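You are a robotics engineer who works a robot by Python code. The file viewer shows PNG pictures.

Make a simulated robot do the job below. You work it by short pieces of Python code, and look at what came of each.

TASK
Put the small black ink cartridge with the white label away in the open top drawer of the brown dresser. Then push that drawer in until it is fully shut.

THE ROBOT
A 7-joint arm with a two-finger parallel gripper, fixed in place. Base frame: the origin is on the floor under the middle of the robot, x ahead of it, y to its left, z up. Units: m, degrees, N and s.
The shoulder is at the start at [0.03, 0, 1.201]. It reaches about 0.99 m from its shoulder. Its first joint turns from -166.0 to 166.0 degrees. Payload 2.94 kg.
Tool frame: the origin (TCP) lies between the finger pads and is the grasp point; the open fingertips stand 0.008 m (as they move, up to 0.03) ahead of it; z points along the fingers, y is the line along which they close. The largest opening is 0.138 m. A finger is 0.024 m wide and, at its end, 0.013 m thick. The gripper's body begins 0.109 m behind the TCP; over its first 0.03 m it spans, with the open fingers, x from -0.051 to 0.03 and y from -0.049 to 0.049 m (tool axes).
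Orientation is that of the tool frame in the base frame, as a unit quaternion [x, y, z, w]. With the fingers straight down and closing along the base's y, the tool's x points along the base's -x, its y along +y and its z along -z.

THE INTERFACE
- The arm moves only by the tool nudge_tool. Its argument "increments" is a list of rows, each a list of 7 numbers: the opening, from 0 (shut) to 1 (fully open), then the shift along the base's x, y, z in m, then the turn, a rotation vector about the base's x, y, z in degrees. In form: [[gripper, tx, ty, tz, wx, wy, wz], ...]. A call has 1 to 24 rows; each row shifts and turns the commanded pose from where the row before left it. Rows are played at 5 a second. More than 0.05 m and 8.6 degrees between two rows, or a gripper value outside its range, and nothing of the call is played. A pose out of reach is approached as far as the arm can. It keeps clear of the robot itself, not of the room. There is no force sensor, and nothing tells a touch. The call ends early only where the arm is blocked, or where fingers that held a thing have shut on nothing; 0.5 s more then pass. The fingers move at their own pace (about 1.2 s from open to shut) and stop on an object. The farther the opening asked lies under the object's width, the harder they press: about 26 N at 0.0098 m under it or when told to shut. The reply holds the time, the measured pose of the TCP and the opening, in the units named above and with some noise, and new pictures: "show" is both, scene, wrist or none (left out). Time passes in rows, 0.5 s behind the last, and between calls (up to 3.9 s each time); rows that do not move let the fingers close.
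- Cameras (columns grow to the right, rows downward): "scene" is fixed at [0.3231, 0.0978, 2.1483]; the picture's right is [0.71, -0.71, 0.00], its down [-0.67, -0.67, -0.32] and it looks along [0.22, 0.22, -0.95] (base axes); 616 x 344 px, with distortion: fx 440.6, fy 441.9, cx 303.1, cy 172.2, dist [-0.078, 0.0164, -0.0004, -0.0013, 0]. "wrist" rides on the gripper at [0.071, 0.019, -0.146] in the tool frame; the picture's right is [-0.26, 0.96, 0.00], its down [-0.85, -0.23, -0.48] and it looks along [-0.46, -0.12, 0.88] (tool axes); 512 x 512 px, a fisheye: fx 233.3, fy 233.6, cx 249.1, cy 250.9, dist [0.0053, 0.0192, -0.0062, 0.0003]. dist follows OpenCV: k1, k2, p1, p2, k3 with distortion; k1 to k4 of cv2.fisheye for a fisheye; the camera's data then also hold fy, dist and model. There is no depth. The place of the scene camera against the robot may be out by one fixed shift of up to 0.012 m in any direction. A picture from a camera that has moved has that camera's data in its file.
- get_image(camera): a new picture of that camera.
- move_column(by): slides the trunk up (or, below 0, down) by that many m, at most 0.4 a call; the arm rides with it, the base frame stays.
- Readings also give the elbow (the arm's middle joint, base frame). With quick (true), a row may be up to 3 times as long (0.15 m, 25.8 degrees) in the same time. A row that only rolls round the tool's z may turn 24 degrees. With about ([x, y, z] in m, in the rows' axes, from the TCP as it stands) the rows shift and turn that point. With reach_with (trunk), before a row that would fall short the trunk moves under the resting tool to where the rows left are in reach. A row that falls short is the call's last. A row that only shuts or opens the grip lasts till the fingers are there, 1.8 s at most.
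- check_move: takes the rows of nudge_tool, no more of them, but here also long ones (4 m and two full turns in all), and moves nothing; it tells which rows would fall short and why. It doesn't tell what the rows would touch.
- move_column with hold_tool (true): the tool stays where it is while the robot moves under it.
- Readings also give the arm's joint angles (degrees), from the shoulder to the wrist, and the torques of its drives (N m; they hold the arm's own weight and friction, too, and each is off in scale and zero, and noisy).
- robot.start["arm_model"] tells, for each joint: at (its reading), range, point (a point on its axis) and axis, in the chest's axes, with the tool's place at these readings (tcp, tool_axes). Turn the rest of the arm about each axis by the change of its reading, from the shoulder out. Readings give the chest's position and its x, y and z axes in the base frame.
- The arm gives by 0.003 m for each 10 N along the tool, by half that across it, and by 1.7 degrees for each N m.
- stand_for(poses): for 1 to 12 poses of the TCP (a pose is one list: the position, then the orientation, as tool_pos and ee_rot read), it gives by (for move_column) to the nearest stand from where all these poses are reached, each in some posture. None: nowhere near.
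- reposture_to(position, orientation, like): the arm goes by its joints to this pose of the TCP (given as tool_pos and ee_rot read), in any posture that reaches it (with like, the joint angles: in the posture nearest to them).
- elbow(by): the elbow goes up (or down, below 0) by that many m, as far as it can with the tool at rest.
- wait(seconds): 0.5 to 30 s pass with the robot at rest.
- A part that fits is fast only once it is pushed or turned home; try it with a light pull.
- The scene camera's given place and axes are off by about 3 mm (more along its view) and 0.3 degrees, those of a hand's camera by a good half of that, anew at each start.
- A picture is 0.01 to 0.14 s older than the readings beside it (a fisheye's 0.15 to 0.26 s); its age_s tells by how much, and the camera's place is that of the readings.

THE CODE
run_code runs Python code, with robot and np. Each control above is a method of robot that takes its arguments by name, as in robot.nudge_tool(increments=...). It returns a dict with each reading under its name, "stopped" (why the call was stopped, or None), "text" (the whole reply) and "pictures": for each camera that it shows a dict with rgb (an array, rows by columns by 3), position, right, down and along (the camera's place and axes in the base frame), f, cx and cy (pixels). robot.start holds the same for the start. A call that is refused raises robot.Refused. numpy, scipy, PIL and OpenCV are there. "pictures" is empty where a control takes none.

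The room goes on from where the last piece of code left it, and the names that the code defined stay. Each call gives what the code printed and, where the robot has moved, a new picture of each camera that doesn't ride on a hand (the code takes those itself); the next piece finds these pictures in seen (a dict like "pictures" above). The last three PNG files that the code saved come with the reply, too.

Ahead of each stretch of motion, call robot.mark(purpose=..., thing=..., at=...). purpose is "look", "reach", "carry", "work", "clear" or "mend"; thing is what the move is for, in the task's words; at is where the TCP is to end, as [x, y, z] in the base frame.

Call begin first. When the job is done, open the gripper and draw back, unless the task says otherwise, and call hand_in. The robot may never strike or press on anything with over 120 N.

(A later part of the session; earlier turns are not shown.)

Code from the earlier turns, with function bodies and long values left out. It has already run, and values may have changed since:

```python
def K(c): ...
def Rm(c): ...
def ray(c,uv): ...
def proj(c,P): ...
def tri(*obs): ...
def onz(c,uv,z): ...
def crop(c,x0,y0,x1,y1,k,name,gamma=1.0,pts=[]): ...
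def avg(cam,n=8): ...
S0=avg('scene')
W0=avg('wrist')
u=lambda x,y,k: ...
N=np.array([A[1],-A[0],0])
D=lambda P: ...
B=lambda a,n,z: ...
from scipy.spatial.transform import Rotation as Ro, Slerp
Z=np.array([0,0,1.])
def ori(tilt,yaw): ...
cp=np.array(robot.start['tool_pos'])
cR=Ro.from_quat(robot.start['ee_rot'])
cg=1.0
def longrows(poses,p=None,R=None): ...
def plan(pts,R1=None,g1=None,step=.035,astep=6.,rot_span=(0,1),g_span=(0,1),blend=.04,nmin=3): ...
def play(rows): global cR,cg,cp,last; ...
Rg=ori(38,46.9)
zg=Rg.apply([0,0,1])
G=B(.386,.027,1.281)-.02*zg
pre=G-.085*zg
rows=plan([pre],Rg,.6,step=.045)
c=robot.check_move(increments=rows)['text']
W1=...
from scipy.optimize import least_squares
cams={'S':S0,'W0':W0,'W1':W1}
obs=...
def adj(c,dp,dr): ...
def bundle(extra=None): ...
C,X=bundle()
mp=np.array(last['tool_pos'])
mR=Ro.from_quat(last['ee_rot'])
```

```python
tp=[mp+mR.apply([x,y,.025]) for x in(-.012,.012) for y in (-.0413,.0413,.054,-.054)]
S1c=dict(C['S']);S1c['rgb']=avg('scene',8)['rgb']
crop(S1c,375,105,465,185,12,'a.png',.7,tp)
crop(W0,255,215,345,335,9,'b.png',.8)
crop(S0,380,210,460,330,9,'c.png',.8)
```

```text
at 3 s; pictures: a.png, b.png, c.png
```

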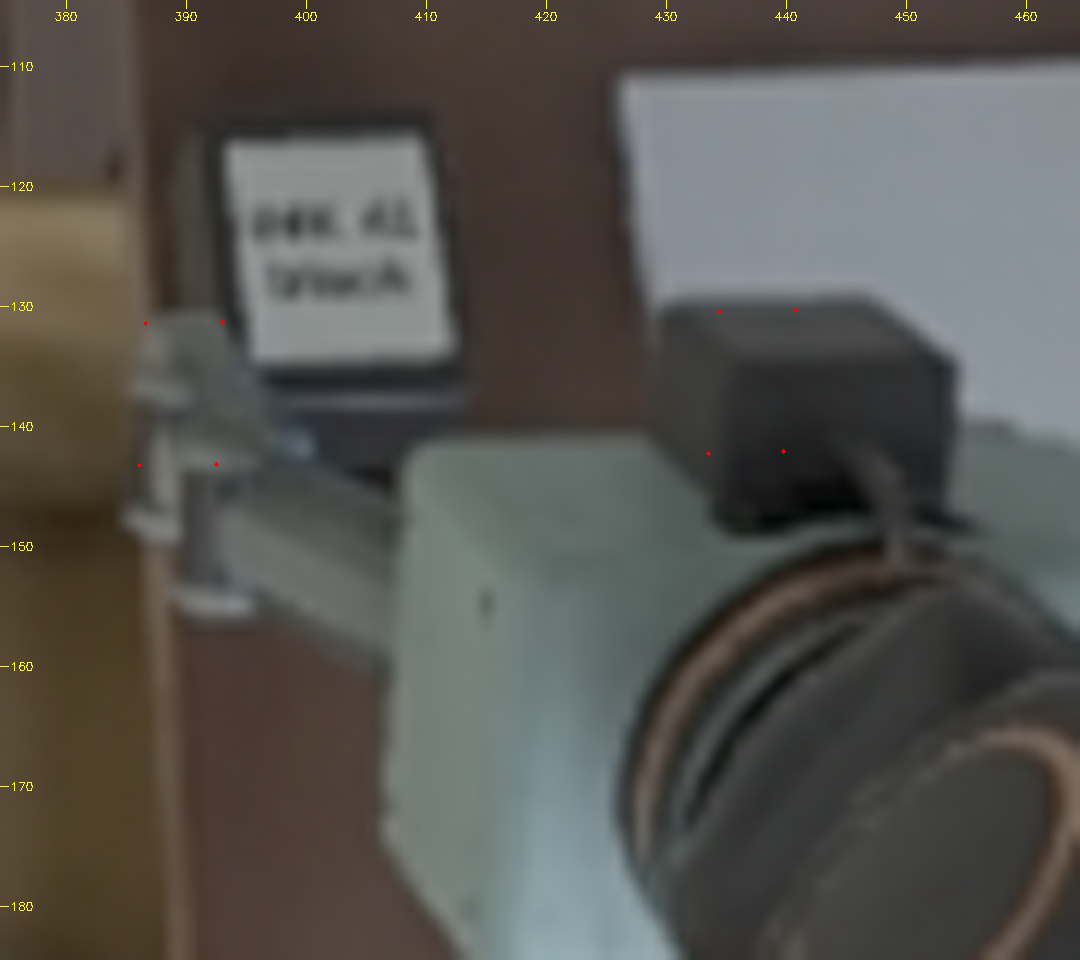

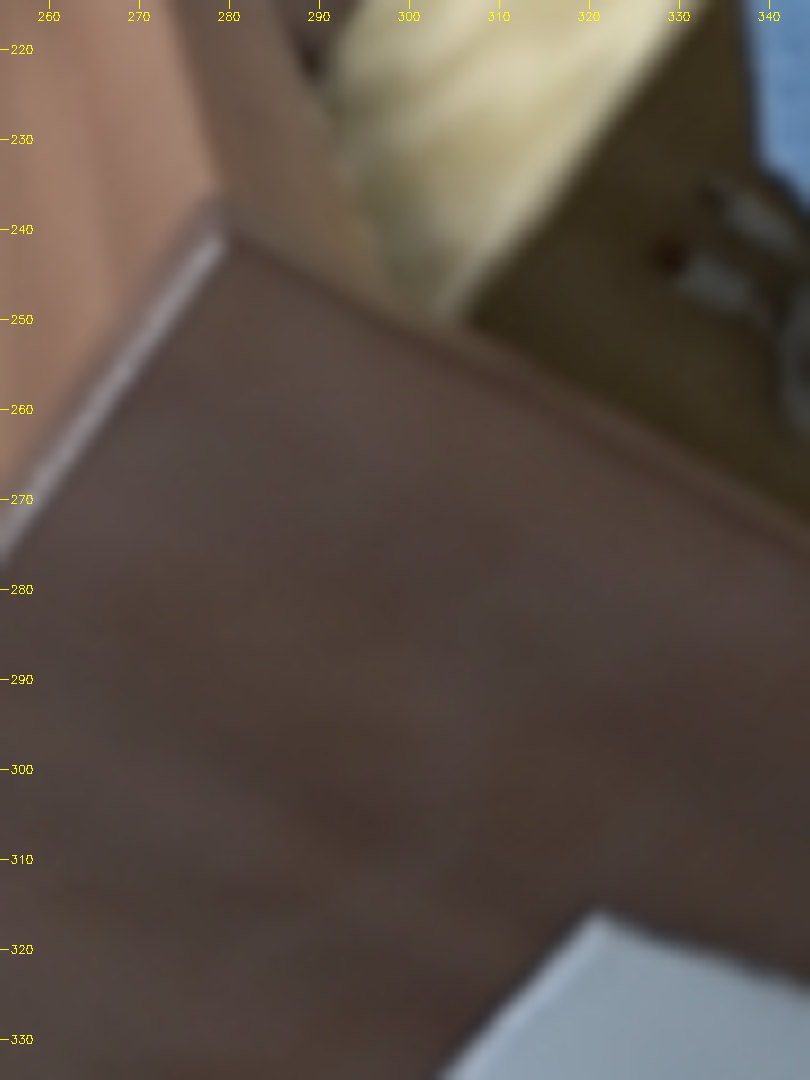

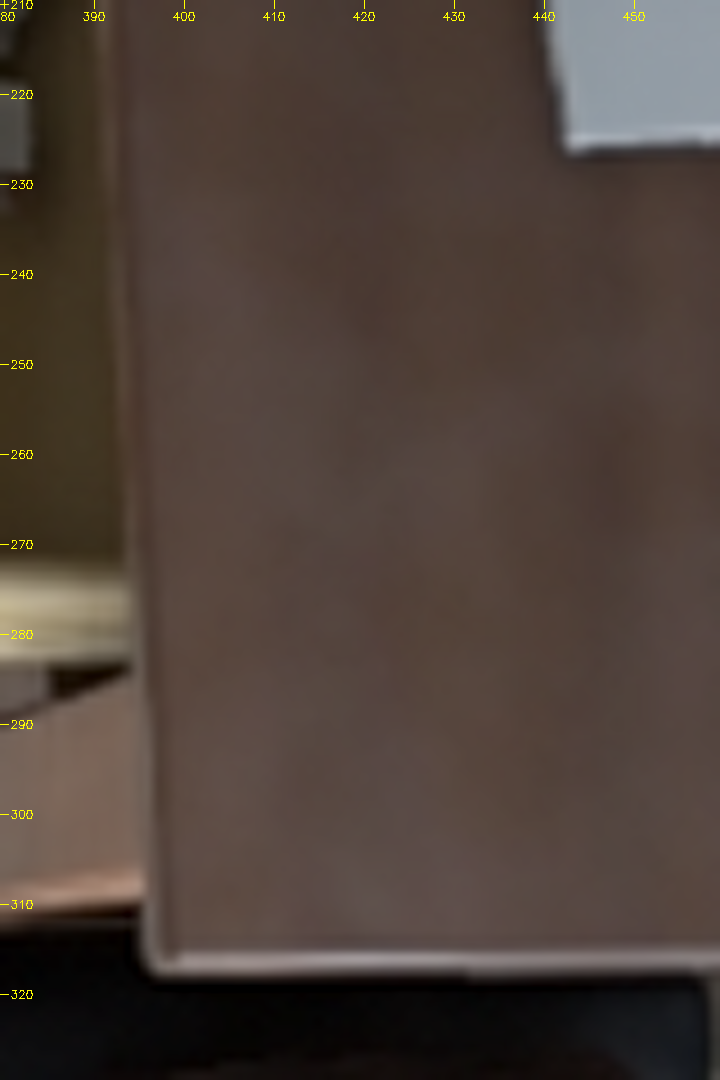

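```python
obs['corner']={'S':(397.5,316.3),'W0':(279.5,241)}
obs['paper_nn']={'S':(442.5,226.3),'W0':(321,315.7)}
obs.pop('printer',None)
tipS=mp+mR.apply([-.012,.0413,.025])
def bundle(extra=None):
    names=list(obs);X0=np.array([tri(*[(cams[k],v) for k,v in obs[n].items()])[0] for n in names]);wn=[k for k in cams if k!='S'];m=12+6*len(wn)
    def mk(x):
        C={'S':adj(cams['S'],x[:3],x[3:6])}
        for i,k in enumerate(wn): C[k]=adj(cams[k],x[6:9]+x[12+6*i:15+6*i],x[9:12]+x[15+6*i:18+6*i])
        return C,dict(zip(names,x[m:].reshape(-1,3)))
    sig=np.array([.007]*3+[.25]*3+[.0015]*3+[.17]*3+([.0006]*3+[.08]*3)*len(wn))
    def res(x):
        C,X=mk(x);r=[x[:m]/sig]
        for n in names:
            for k,v in obs[n].items(): r.append((proj(C[k],X[n])-v)/.6)
        r.append([(X[k][2]-X['l1'][2])/.0005 for k in ['l2','l3','l4']]+[(X['frontfar_o'][2]-X['frontnear_o'][2])/.0005])
        r.append([(X[k][2]-X['paper_nn'][2])/.001 for k in ['paper_fn','paper_ff']]+[(X[k][2]-X['corner'][2]-.001)/.001 for k in ['b1','b2']])
        r.append((proj(C['S'],tipS)-[393,130.7])/.8)
        if extra: r.append(extra(C,X))
        return np.concatenate(r)
    s=least_squares(res,np.r_[np.zeros(m),X0.ravel()],loss='soft_l1',f_scale=2,x_scale='jac');print(s.cost,s.x[:12])
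    return mk(s.x)
C,X=bundle()
for n in X: print(n,D(X[n]),{k:np.round(proj(C[k],X[n])-v,1).tolist() for k,v in obs[n].items()})
print(proj(C['S'],tipS))
```

```text
13.699739497571802 [-0.0039  0.005   0.0063 -0.0817  0.0635 -0.2511 -0.0002 -0.0007 -0.002
 -0.0121  0.0357  0.0243]
corner [-0.0034 -0.0061  1.2821] {'S': [0.1, 0.0], 'W0': [0.0, -0.0]}
frontfar_o [ 0.4415 -0.3079  1.2438] {'S': [0.0, 0.6], 'W0': [0.2, -0.4], 'W1': [-0.3, 0.6]}
frontfar_i [ 0.4442 -0.294   1.2415] {'S': [-0.2, 0.0], 'W0': [-0.5, -0.0], 'W1': [0.1, 0.2]}
frontnear_o [ 0.065  -0.3049  1.2439] {'S': [-0.4, 0.1], 'W0': [-0.2, 0.4]}
frontbot [ 0.0651 -0.2891  1.061 ] {'S': [0.5, -0.3], 'W0': [0.0, -0.7]}
floorfar [ 0.4208 -0.2823  1.0632] {'S': [-0.1, 0.5], 'W0': [0.6, 0.0], 'W1': [-0.3, 0.1]}
sidefar [ 0.4342 -0.2911  1.2026] {'S': [0.5, -0.5], 'W0': [0.2, -0.2], 'W1': [0.2, -0.4]}
paper_nn [0.1668 0.0904 1.2855] {'S': [-0.5, 0.5], 'W0': [0.3, 1.4]}
paper_fn [0.4206 0.0769 1.2856] {'S': [0.0, -0.1], 'W1': [-0.0, -0.1]}
paper_ff [0.429  0.2019 1.286 ] {'S': [-0.4, -0.7], 'W1': [-0.5, -0.4]}
ring [ 0.2831 -0.006   1.0598] {'S': [0.1, 0.0], 'W0': [0.1, -0.1]}
l1 [ 0.393  -0.0014  1.3121] {'S': [-0.0, 0.2], 'W1': [0.0, 0.2]}
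l2 [0.3957 0.0339 1.3122] {'S': [0.2, -0.2], 'W1': [0.0, -0.2]}
l3 [0.3539 0.0363 1.3121] {'S': [-0.2, 0.0], 'W1': [-0.1, 0.0]}
l4 [0.3515 0.0018 1.3121] {'S': [0.4, -0.3], 'W1': [0.1, -0.2]}
b1 [ 0.3426 -0.0003  1.2831] {'S': [-0.1, 0.1], 'W1': [-0.0, 0.1]}
b2 [0.3448 0.0393 1.2832] {'S': [0.2, -0.1], 'W1': [0.1, -0.1]}
[393.0237 130.7373]
at 3 s; pictures: none, as the robot has not moved
```

```python
Rg=ori(38,48.5);zg=Rg.apply([0,0,1])
G=B(.3735,.017,0)-.018*zg;G[2]=1.318
rows=plan([G],Rg,.56,step=.03)
c=robot.check_move(increments=rows)['text'];print(c,len(rows))
if 'every row' in c:
    robot.mark(purpose='reach',thing='small black ink cartridge',at=G.tolist())
    play(rows)
    robot.get_image(camera='wrist');W2=avg('wrist',3)
    crop(W2,150,130,370,330,5,'a.png',.7,[X[k] for k in ['l1','l2','l3','l4','b1','b2']])
```

```text
every row is in reach 3
time_s: 4.3
tool_pos: [0.7235, 0.2136, 1.3168]
ee_rot: [-0.384, 0.864, 0.135, 0.296]
width: 0.0766
joint angles: [0.6, 38.1, 20.5, 48.1, 9.8, 64.4, -37.4]
joint torques: [0.98, -19.12, 2.78, -8.89, 0.73, -0.97, -0.01]
elbow: [0.2773, 0.0065, 1.4609]
joints allow a turn about the tool's z of: [220.0, -150.0]
trunk travel left (down, up): [-0.421, 0.033]
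chest position: [0.0004, 0.0006, 1.1995]
chest axes: [[1.0, 0.0, 0.0002], [0.0, 1.0, 0.0001], [-0.0002, -0.0001, 1.0]]
stopped None cmd [0.7251 0.2135 1.318 ] D [0.3624 0.0178 1.318 ] meas D [0.3614 0.0166 1.3168]
at 4 s; pictures: scene, a.png
```

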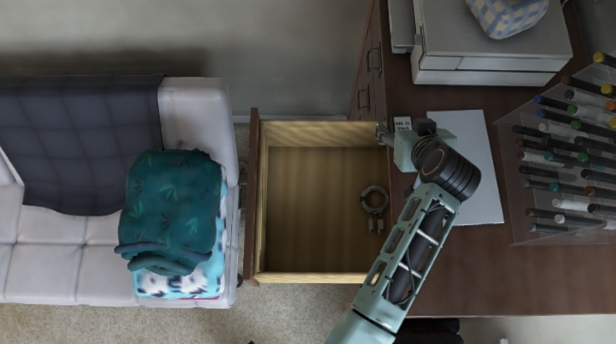

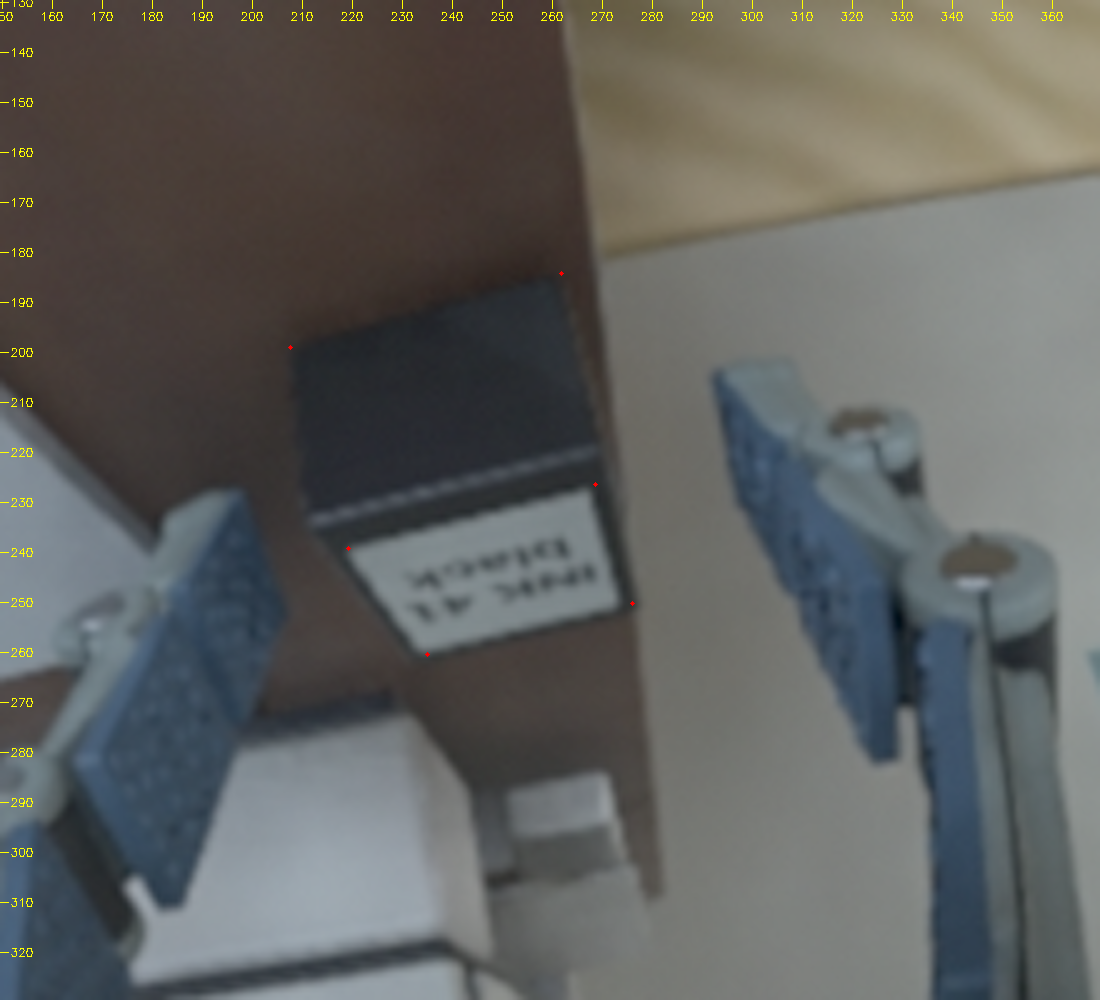

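```python
play([[.2,0,0,0,0,0,0]])
Gm=np.array(last['tool_pos']);Gr=Ro.from_quat(last['ee_rot'])
robot.get_image(camera='wrist');W3=avg('wrist',3)
crop(W3,150,130,370,330,5,'a.png',.7,[X[k] for k in ['l1','l2','l3','l4','b1','b2']])
crop(W3,250,20,490,220,5,'b.png',.8,[X[k] for k in ['floorfar','sidefar','frontfar_o','frontfar_i']]+[B(.4208,n,1.0632) for n in (-.2,-.1,0)])
```

```text
time_s: 5.0
tool_pos: [0.7236, 0.2135, 1.317]
ee_rot: [-0.389, 0.862, 0.134, 0.296]
width: 0.042
joint angles: [0.7, 38.1, 20.7, 48.0, 9.7, 64.5, -38.1]
joint torques: [0.93, -18.07, 2.37, -8.9, 0.51, -0.78, 0.0]
elbow: [0.2762, 0.0094, 1.4629]
joints allow a turn about the tool's z of: [220.0, -150.0]
trunk travel left (down, up): [-0.421, 0.033]
chest position: [0.0005, 0.0007, 1.1995]
chest axes: [[1.0, 0.0, 0.0001], [0.0, 1.0, 0.0], [-0.0001, 0.0, 1.0]]
stopped None cmd [0.7251 0.2135 1.318 ] D [0.3624 0.0178 1.318 ] meas D [0.3614 0.0168 1.317 ]
at 5 s; pictures: scene, a.png, b.png
```

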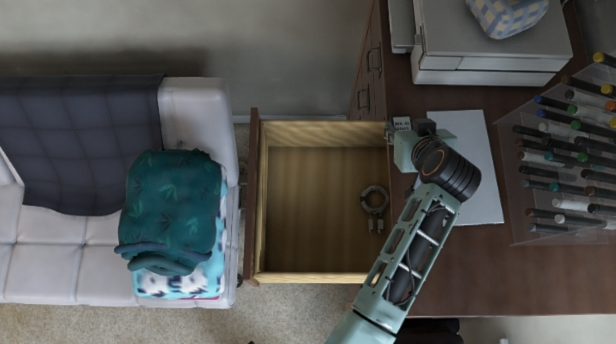

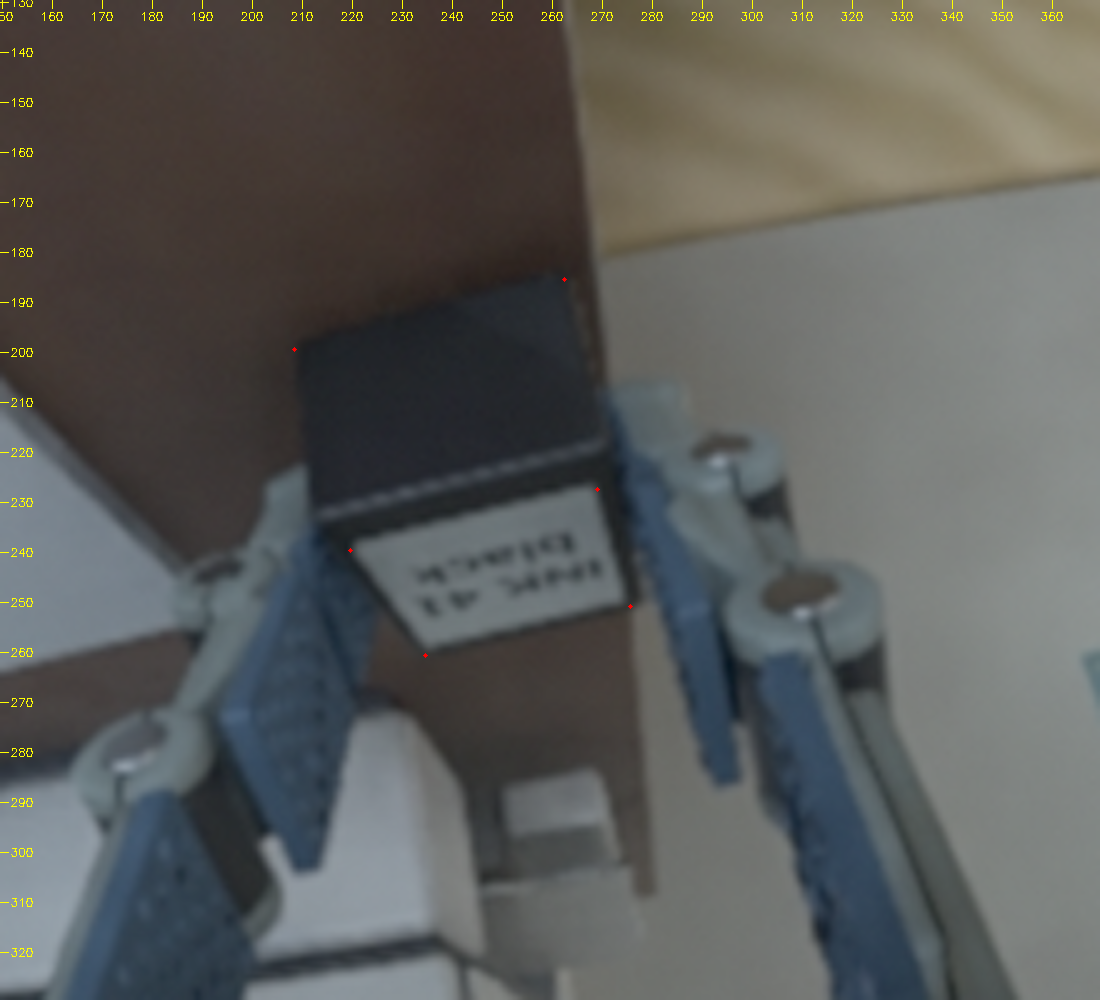

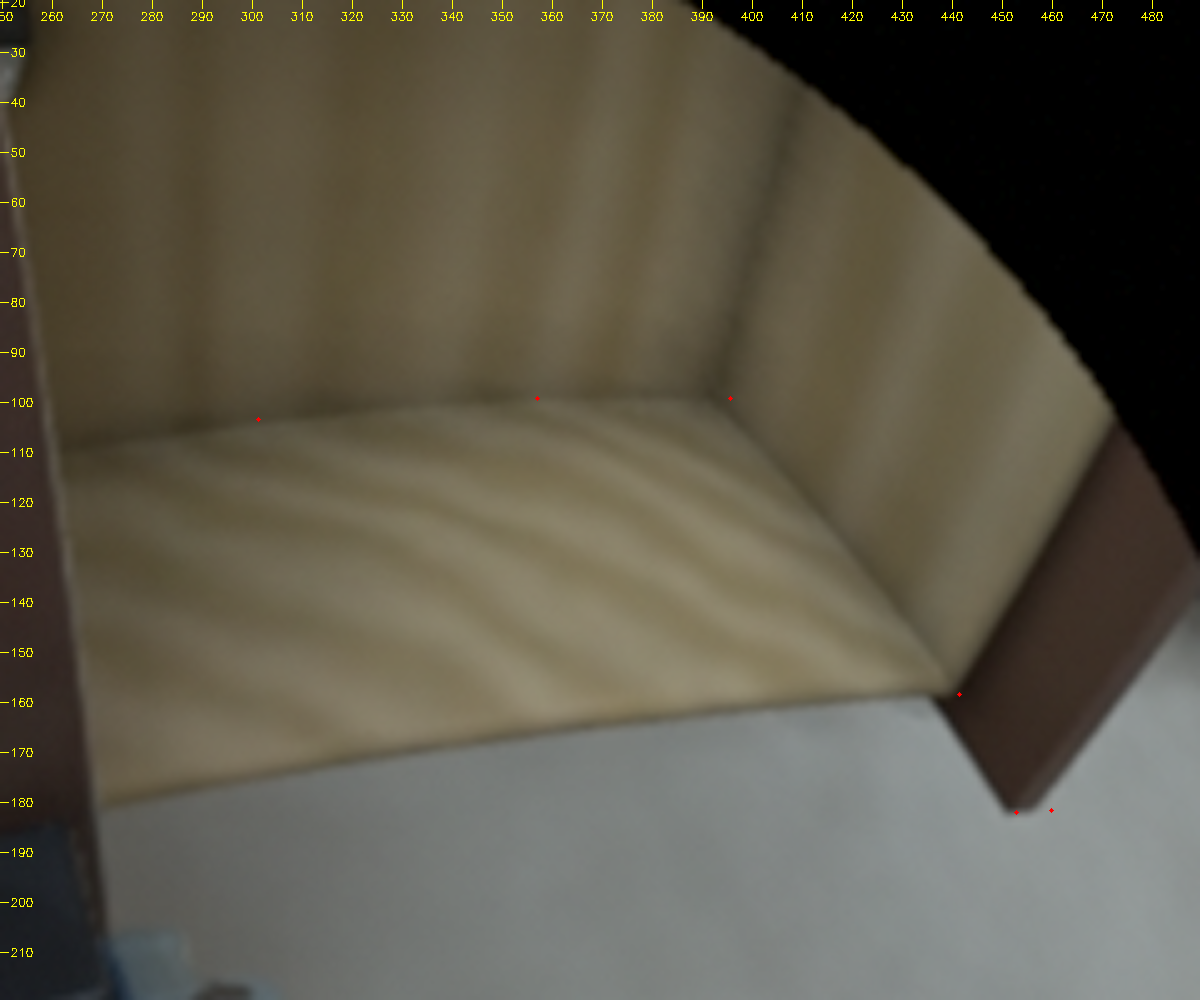

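```python
Rp=ori(38,44.5)
rows=plan([B(.355,.015,1.368),B(.325,-.15,1.368),B(.325,-.15,1.15)],Rp,step=.04,blend=[.03,.08])
c=robot.check_move(increments=rows)['text'];print(c,len(rows))
print([D(cp+np.sum(np.array(rows)[:i+1,1:4],0)) for i in range(len(rows))])
if 'every row' in c:
    robot.mark(purpose='carry',thing='small black ink cartridge',at=B(.325,-.15,1.10).tolist())
    play(rows)
    robot.get_image(camera='wrist');W4=avg('wrist',6)
    crop(W4,0,0,512,512,2,'a.png',.7,[X[k] for k in ['floorfar','sidefar','frontfar_o','frontfar_i','ring']]+[B(.4208,n,1.0632) for n in (-.2,-.1,0)])
```

```text
every row is in reach 14
[array([0.3609, 0.0172, 1.3282]), array([0.3582, 0.016 , 1.3465]), array([0.3529, 0.0016, 1.3654]), array([ 0.3471, -0.0287,  1.368 ]), array([ 0.3407, -0.0634,  1.368 ]), array([ 0.334 , -0.1005,  1.3645]), array([ 0.328 , -0.1333,  1.3446]), array([ 0.3253, -0.1484,  1.3088]), array([ 0.325 , -0.15  ,  1.2709]), array([ 0.325 , -0.15  ,  1.2356]), array([ 0.325 , -0.15  ,  1.2045]), array([ 0.325 , -0.15  ,  1.1789]), array([ 0.325 , -0.15  ,  1.1603]), array([ 0.325, -0.15 ,  1.15 ])]
time_s: 8.3
tool_pos: [0.5815, 0.3059, 1.1491]
ee_rot: [-0.356, 0.876, 0.125, 0.301]
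width: 0.042
joint angles: [-5.3, 22.0, 22.7, 102.3, 11.9, 21.6, -30.1]
joint torques: [0.45, -14.77, 1.95, -8.64, 0.18, -1.13, 0.0]
elbow: [0.1911, 0.0265, 1.5247]
joints allow a turn about the tool's z of: [240.0, -200.0]
trunk travel left (down, up): [-0.421, 0.033]
chest position: [0.0006, 0.0007, 1.1995]
chest axes: [[1.0, 0.0, 0.0], [0.0, 1.0, 0.0], [0.0, 0.0, 1.0]]
stopped None cmd [0.5807 0.3069 1.15  ] D [ 0.325 -0.15   1.15 ] meas D [ 0.3249 -0.1488  1.1491]
at 8 s; pictures: scene, a.png
```

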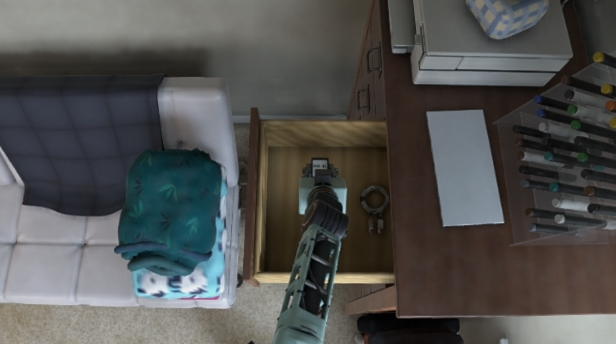

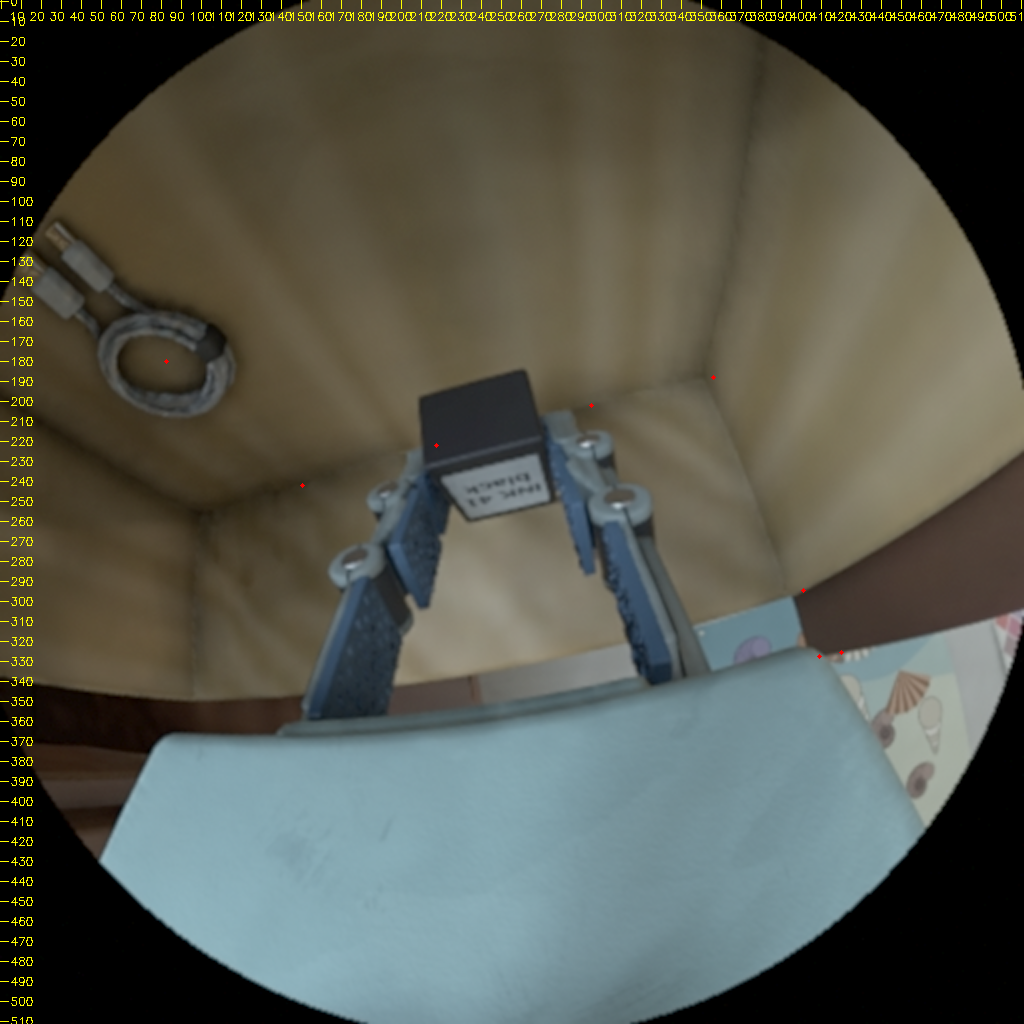

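```python
def ecrop(c,x0,y0,x1,y1,k,name,pts=[],lo=1,hi=99):
    c=dict(c);a=c['rgb'].astype(float);s=a[y0:y1,x0:x1];l=np.percentile(s,lo,axis=(0,1));h=np.percentile(s,hi,axis=(0,1))
    c['rgb']=(np.clip((a-l)/(h-l),0,1)*255).astype(np.uint8);crop(c,x0,y0,x1,y1,k,name,.9,pts)
ecrop(W4,310,140,420,320,6,'a.png',hi=90)
ecrop(W4,0,100,130,280,6,'b.png')
ecrop(S0,350,175,400,240,16,'c.png')
```

```text
at 8 s; pictures: a.png, b.png, c.png
```

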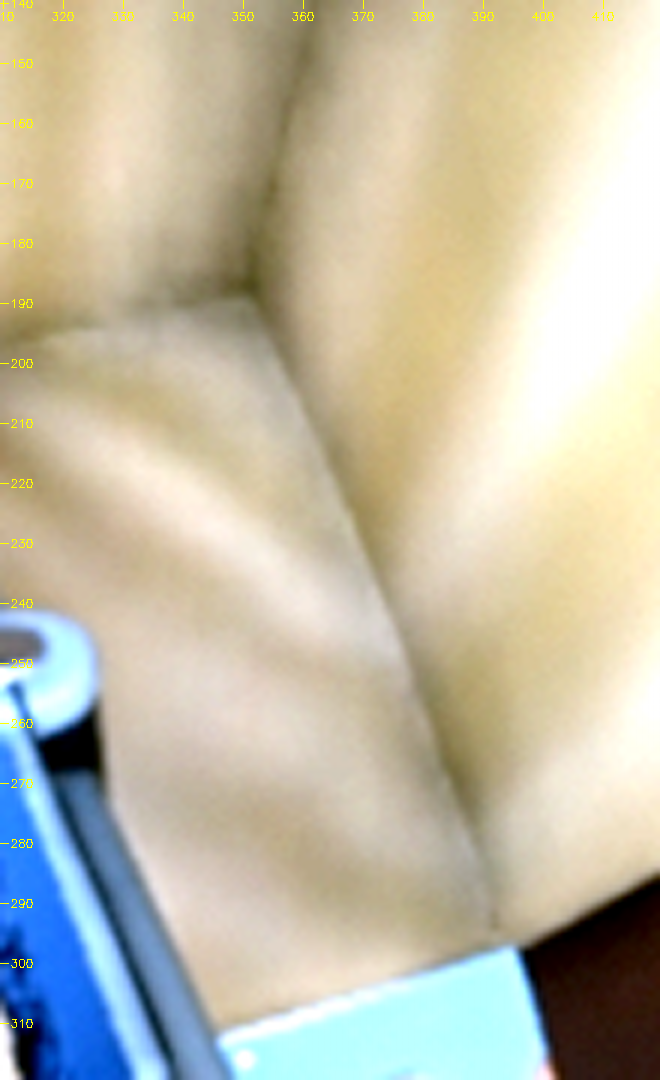

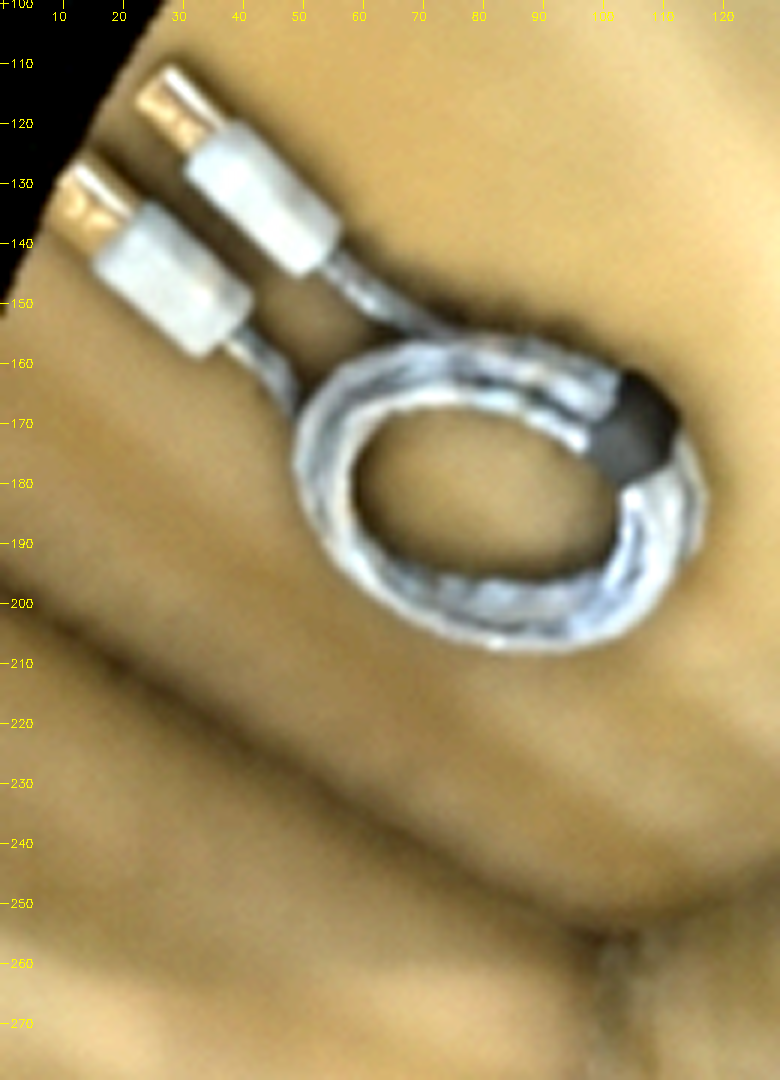

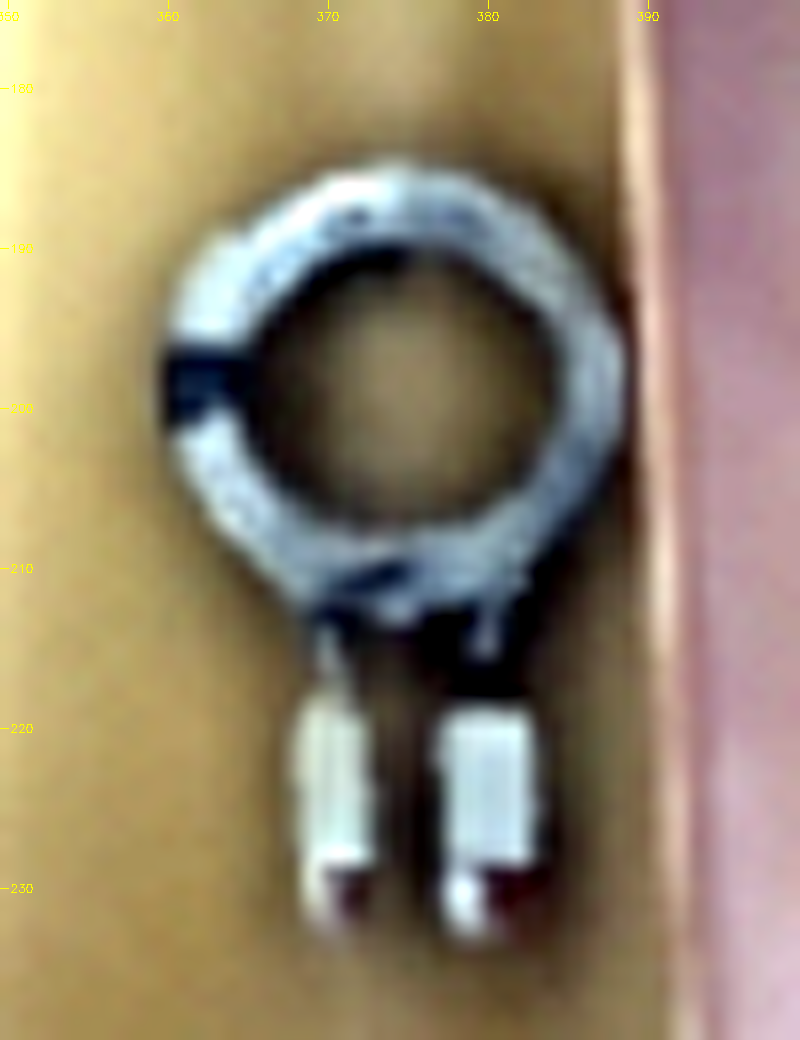

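```python
cams['W3']=W3;cams['W4']=W4
obs['floorfar'].update({'W3':(391.5,99),'W4':(351,188.3)})
obs['ring']={'S':(374.3,198.7),'W4':(82,181),'W0':(351,253)}
obs['plug1']={'S':(370.3,223.3),'W4':(43.5,132.5)}
obs['plug2']={'S':(380,223.6),'W4':(28.5,146)}
obs['frontfar_i']['W3']=(450.5,182);obs['frontfar_o']['W3']=(456.5,182)
obs.pop('sidefar')
C,X=bundle()
for n in X: print(n,D(X[n]),{k:np.round(proj(C[k],X[n])-v,1).tolist() for k,v in obs[n].items()})
for k,uv in [('W4',(101,256)),('W4',(320,195)),('W3',(330,100.5)),('S',(330,146.5))]:
    print(k,[D(onz(C[k],uv,z)) for z in (1.055,1.06,1.065)])
```

```text
20.770563686304065 [-0.0042  0.0042  0.0082 -0.1041  0.1531 -0.1948  0.0009 -0.0003 -0.0014
 -0.0832 -0.013   0.019 ]
corner [-0.0028 -0.0058  1.2833] {'S': [0.2, 0.1], 'W0': [0.1, -0.1]}
frontfar_o [ 0.4433 -0.3062  1.243 ] {'S': [0.2, 0.1], 'W0': [0.2, -0.2], 'W1': [-0.6, 0.5], 'W3': [0.5, -0.3]}
frontfar_i [ 0.4448 -0.2923  1.2413] {'S': [-0.1, -0.1], 'W0': [-0.4, 0.0], 'W1': [0.2, 0.0], 'W3': [-0.1, 0.1]}
frontnear_o [ 0.0662 -0.3039  1.243 ] {'S': [-0.4, 0.0], 'W0': [-0.2, 0.3]}
frontbot [ 0.0662 -0.2878  1.0605] {'S': [0.6, -0.4], 'W0': [0.0, -0.8]}
floorfar [ 0.4235 -0.2796  1.0598] {'S': [0.4, 0.1], 'W0': [0.2, 0.2], 'W1': [-1.7, -0.2], 'W3': [0.4, 0.4], 'W4': [0.6, -0.2]}
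paper_nn [0.1668 0.0906 1.2865] {'S': [-0.4, 0.6], 'W0': [0.3, 1.4]}
paper_fn [0.42   0.0773 1.2867] {'S': [-0.0, -0.1], 'W1': [-0.0, -0.1]}
paper_ff [0.4284 0.202  1.287 ] {'S': [-0.5, -0.7], 'W1': [-0.5, -0.4]}
ring [ 0.2844 -0.004   1.0585] {'S': [0.1, 0.0], 'W4': [0.0, 0.0], 'W0': [-0.0, -0.1]}
l1 [ 0.3925 -0.0007  1.313 ] {'S': [-0.0, 0.2], 'W1': [0.0, 0.2]}
l2 [0.3952 0.0344 1.313 ] {'S': [0.1, -0.1], 'W1': [0.0, -0.2]}
l3 [0.3536 0.0366 1.313 ] {'S': [-0.2, 0.0], 'W1': [-0.1, 0.0]}
l4 [0.3512 0.0023 1.313 ] {'S': [0.4, -0.3], 'W1': [0.1, -0.2]}
b1 [0.3423 0.0003 1.2843] {'S': [-0.1, 0.1], 'W1': [-0.0, 0.1]}
b2 [0.3444 0.0396 1.2844] {'S': [0.2, -0.1], 'W1': [0.1, -0.1]}
plug1 [ 0.2199 -0.0167  1.0591] {'S': [0.0, 0.4], 'W4': [0.1, 0.1]}
plug2 [0.2203 0.0078 1.0584] {'S': [0.0, 0.1], 'W4': [0.0, 0.0]}
W4 [array([0.4283, 0.1064, 1.055 ]), array([0.4208, 0.0982, 1.06  ]), array([0.4133, 0.0899, 1.065 ])]
W4 [array([ 0.4305, -0.2375,  1.055 ]), array([ 0.4229, -0.2354,  1.06  ]), array([ 0.4154, -0.2333,  1.065 ])]
W3 [array([ 0.4257, -0.1558,  1.055 ]), array([ 0.4225, -0.1534,  1.06  ]), array([ 0.4193, -0.151 ,  1.065 ])]
S [array([ 0.4266, -0.1158,  1.055 ]), array([ 0.4246, -0.1161,  1.06  ]), array([ 0.4226, -0.1164,  1.065 ])]
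at 8 s; pictures: none, as the robot has not moved
```

```python
T=B(.325,-.15,1.090)
robot.mark(purpose='carry',thing='small black ink cartridge',at=T.tolist())
play([[cg,0,0,-d,0,0,0] for d in (.016,.021,.013,.007,.003)])
robot.get_image(camera='wrist');W5=avg('wrist',6)
crop(W5,150,130,370,330,5,'a.png',.7)
crop(W4,150,130,370,330,5,'b.png',.7)
```

```text
time_s: 9.5
tool_pos: [0.5803, 0.3055, 1.095]
ee_rot: [-0.355, 0.875, 0.124, 0.303]
width: 0.042
joint angles: [-4.7, 27.0, 23.7, 105.9, 11.9, 13.4, -32.2]
joint torques: [0.31, -10.3, 1.04, -4.93, -0.07, 0.03, 0.03]
elbow: [0.2204, 0.0295, 1.5072]
joints allow a turn about the tool's z of: [250.0, -210.0]
trunk travel left (down, up): [-0.421, 0.033]
chest position: [-0.0, 0.0005, 1.2006]
chest axes: [[1.0, 0.0, 0.0008], [0.0, 1.0, 0.0004], [-0.0008, -0.0004, 1.0]]
stopped None cmd [0.5807 0.3069 1.09  ] D [ 0.325 -0.15   1.09 ] meas D [ 0.3237 -0.1493  1.095 ]
at 10 s; pictures: scene, a.png, b.png
```

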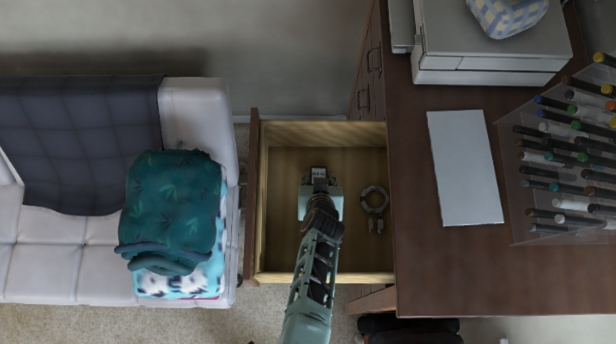

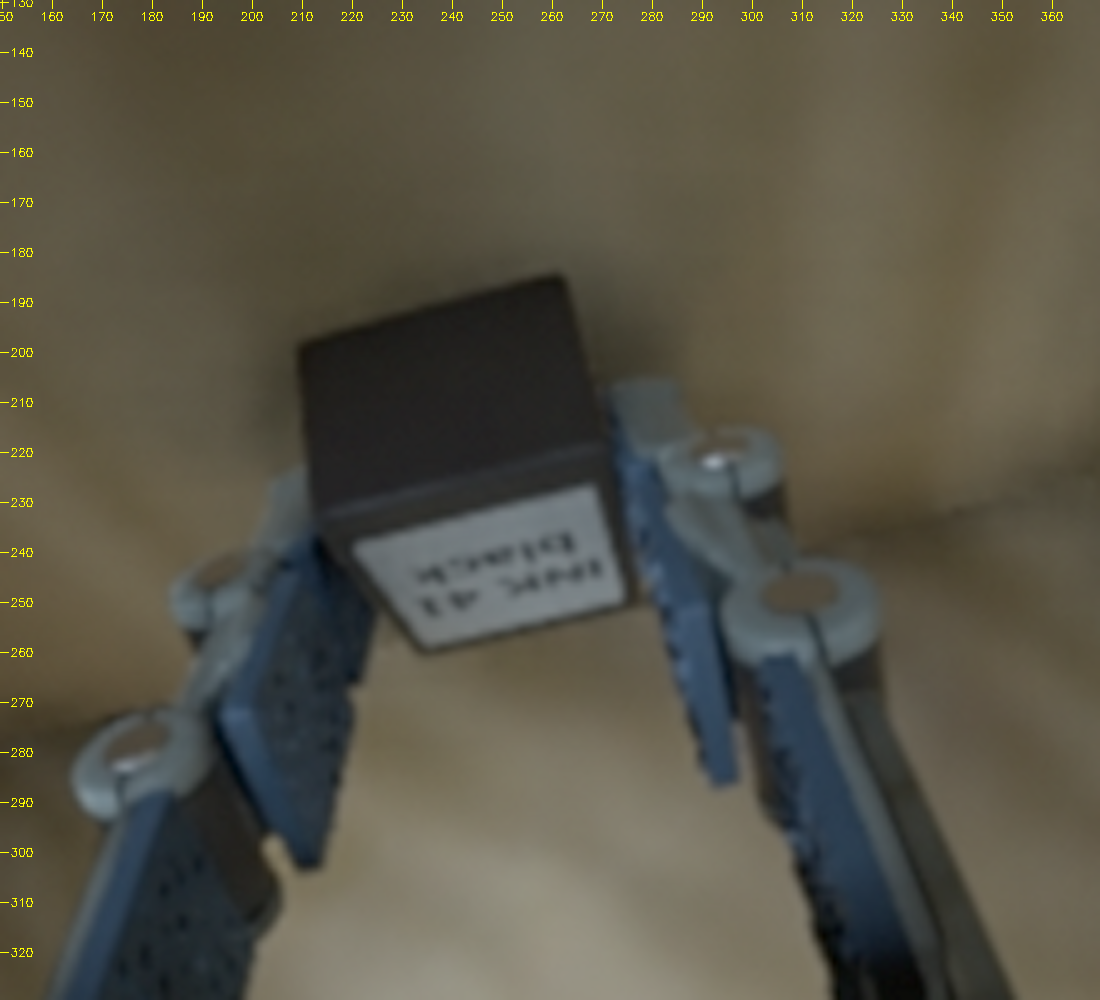

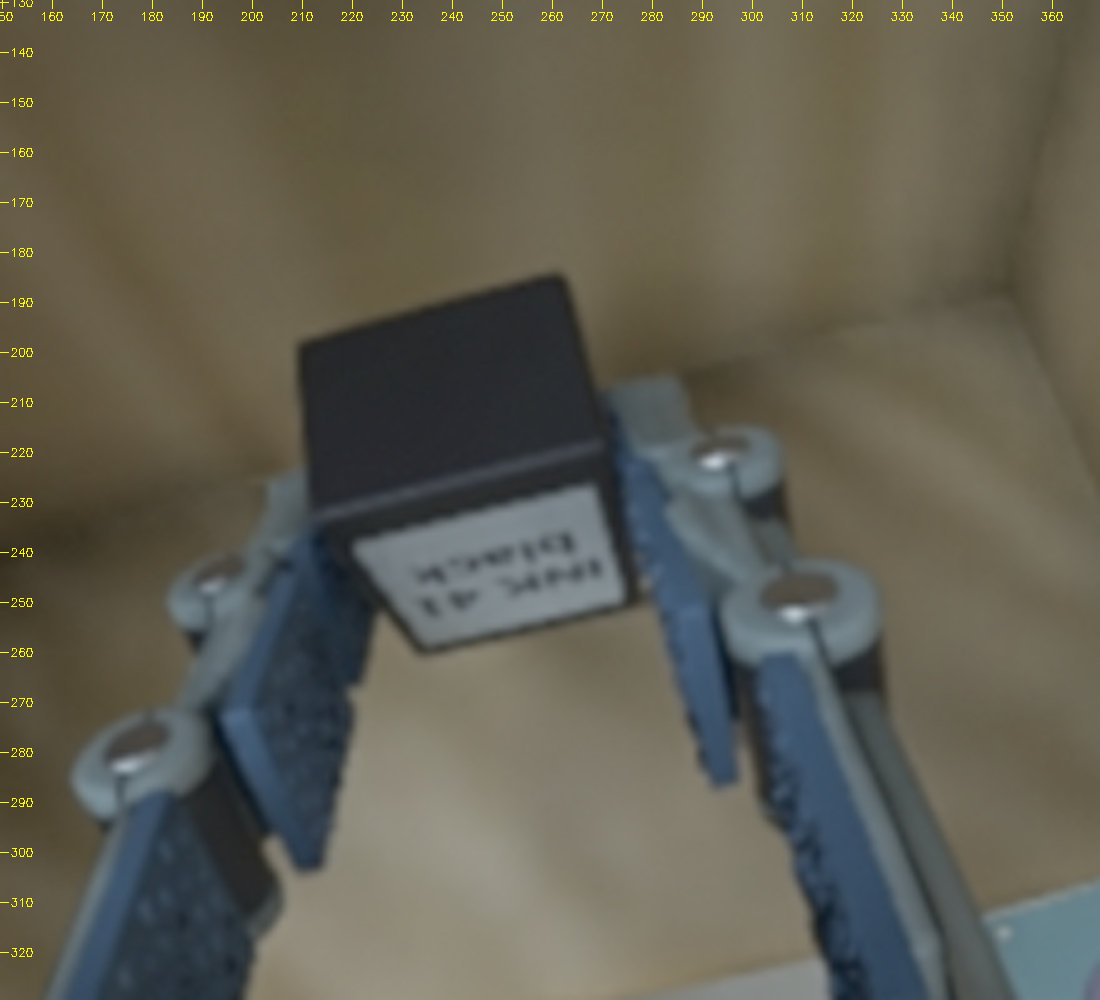

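```python
Rpush=ori(48,-45.5)
prepush=B(.255,-.385,1.222)
rel=[[.5,0,0,.004,0,0,0],[.5,0,0,0,0,0,0],[.5,0,0,0,0,0,0]]
sv=(cp.copy(),cg);cp=cp+[0,0,.004];cg=.5
rows=plan([B(.31,-.16,1.335),B(.255,-.40,1.335),prepush],Rpush,0.,step=.044,astep=8.3,rot_span=(.17,.97),g_span=(.35,.85),blend=[.08,.06])
cp,cg=sv
print(len(rows),np.max(np.linalg.norm(np.array(rows)[:,4:],axis=1)))
print([D(cp+np.sum(np.array(rows)[:i+1,1:4],0)) for i in range(len(rows))])
c=robot.check_move(increments=rel+rows)['text'];print(c)
c2=robot.check_move(increments=rows+[[0,*(N*.37).tolist(),0,0,0]])['text'];print(c2)
if 'every row' in c and 'every row' in c2:
    robot.mark(purpose='clear',thing='small black ink cartridge',at=(cp+[0,0,.004]).tolist())
    play(rel)
    robot.get_image(camera='wrist');W6=avg('wrist',3)
    crop(W6,150,130,370,330,5,'a.png',.7)
```

```text
20 7.890473817715512
[array([ 0.3245, -0.1504,  1.0986]), array([ 0.3236, -0.151 ,  1.1132]), array([ 0.3223, -0.1518,  1.133 ]), array([ 0.3208, -0.1528,  1.1573]), array([ 0.319 , -0.154 ,  1.1857]), array([ 0.3171, -0.1553,  1.2172]), array([ 0.3149, -0.1567,  1.2515]), array([ 0.3116, -0.1634,  1.2868]), array([ 0.3051, -0.1848,  1.3163]), array([ 0.2965, -0.2193,  1.3296]), array([ 0.2879, -0.2565,  1.331 ]), array([ 0.2795, -0.2931,  1.331 ]), array([ 0.2714, -0.3285,  1.331 ]), array([ 0.2637, -0.3618,  1.3288]), array([ 0.2574, -0.387 ,  1.3122]), array([ 0.2551, -0.3933,  1.285 ]), array([ 0.255 , -0.3907,  1.2607]), array([ 0.255 , -0.3881,  1.241 ]), array([ 0.255 , -0.3861,  1.2266]), array([ 0.255, -0.385,  1.218])]
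every row is in reach
every row is in reach
time_s: 10.2
tool_pos: [0.5802, 0.3054, 1.0949]
ee_rot: [-0.355, 0.875, 0.124, 0.303]
width: 0.0689
joint angles: [-4.7, 26.8, 23.7, 106.0, 11.9, 13.5, -32.1]
joint torques: [0.91, -15.08, 2.81, -7.81, 0.23, -1.02, -0.02]
elbow: [0.2188, 0.0282, 1.5072]
joints allow a turn about the tool's z of: [250.0, -210.0]
trunk travel left (down, up): [-0.421, 0.033]
chest position: [-0.0001, 0.0003, 1.2013]
chest axes: [[1.0, 0.0, 0.0001], [0.0, 1.0, 0.0], [-0.0001, 0.0, 1.0]]
stopped None cmd [0.5807 0.3069 1.094 ] D [ 0.325 -0.15   1.094] meas D [ 0.3236 -0.1493  1.0949]
at 10 s; pictures: scene, a.png
```

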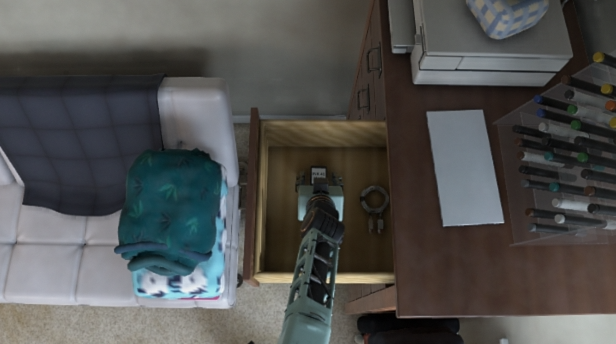

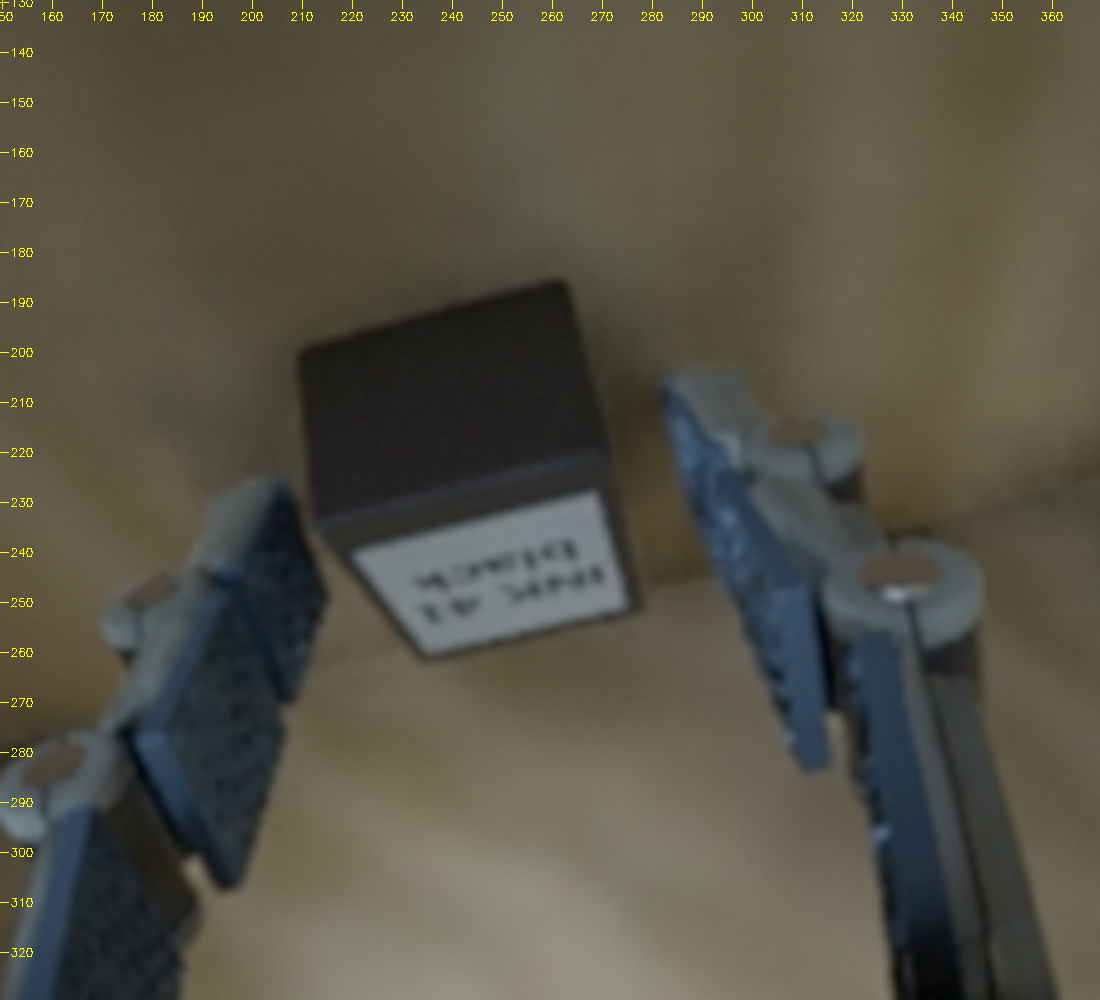

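```python
robot.mark(purpose='reach',thing='top drawer of the brown dresser',at=prepush.tolist())
play(rows)
robot.get_image(camera='wrist');W7=avg('wrist',8);S7=avg('scene',4)
crop(W7,0,0,512,512,2,'a.png',.7,[X[k] for k in ['frontfar_o','frontnear_o','corner']])
```

```text
time_s: 14.7
tool_pos: [0.365, 0.4244, 1.2217]
ee_rot: [0.354, 0.842, -0.158, 0.375]
width: 0.0001
joint angles: [-67.8, 39.3, 6.0, 65.3, -45.3, 100.6, 120.5]
joint torques: [0.29, -18.25, 0.35, -7.58, -0.92, 0.61, 0.01]
elbow: [0.1217, 0.2358, 1.4549]
joints allow a turn about the tool's z of: [60.0, -300.0]
trunk travel left (down, up): [-0.421, 0.033]
chest position: [0.0, 0.0002, 1.2014]
chest axes: [[1.0, 0.0, 0.0], [0.0, 1.0, 0.0001], [0.0, -0.0001, 1.0]]
stopped None cmd [0.366  0.4254 1.222 ] D [ 0.255 -0.385  1.222] meas D [ 0.2536 -0.385   1.2217]
at 15 s; pictures: scene, a.png
```

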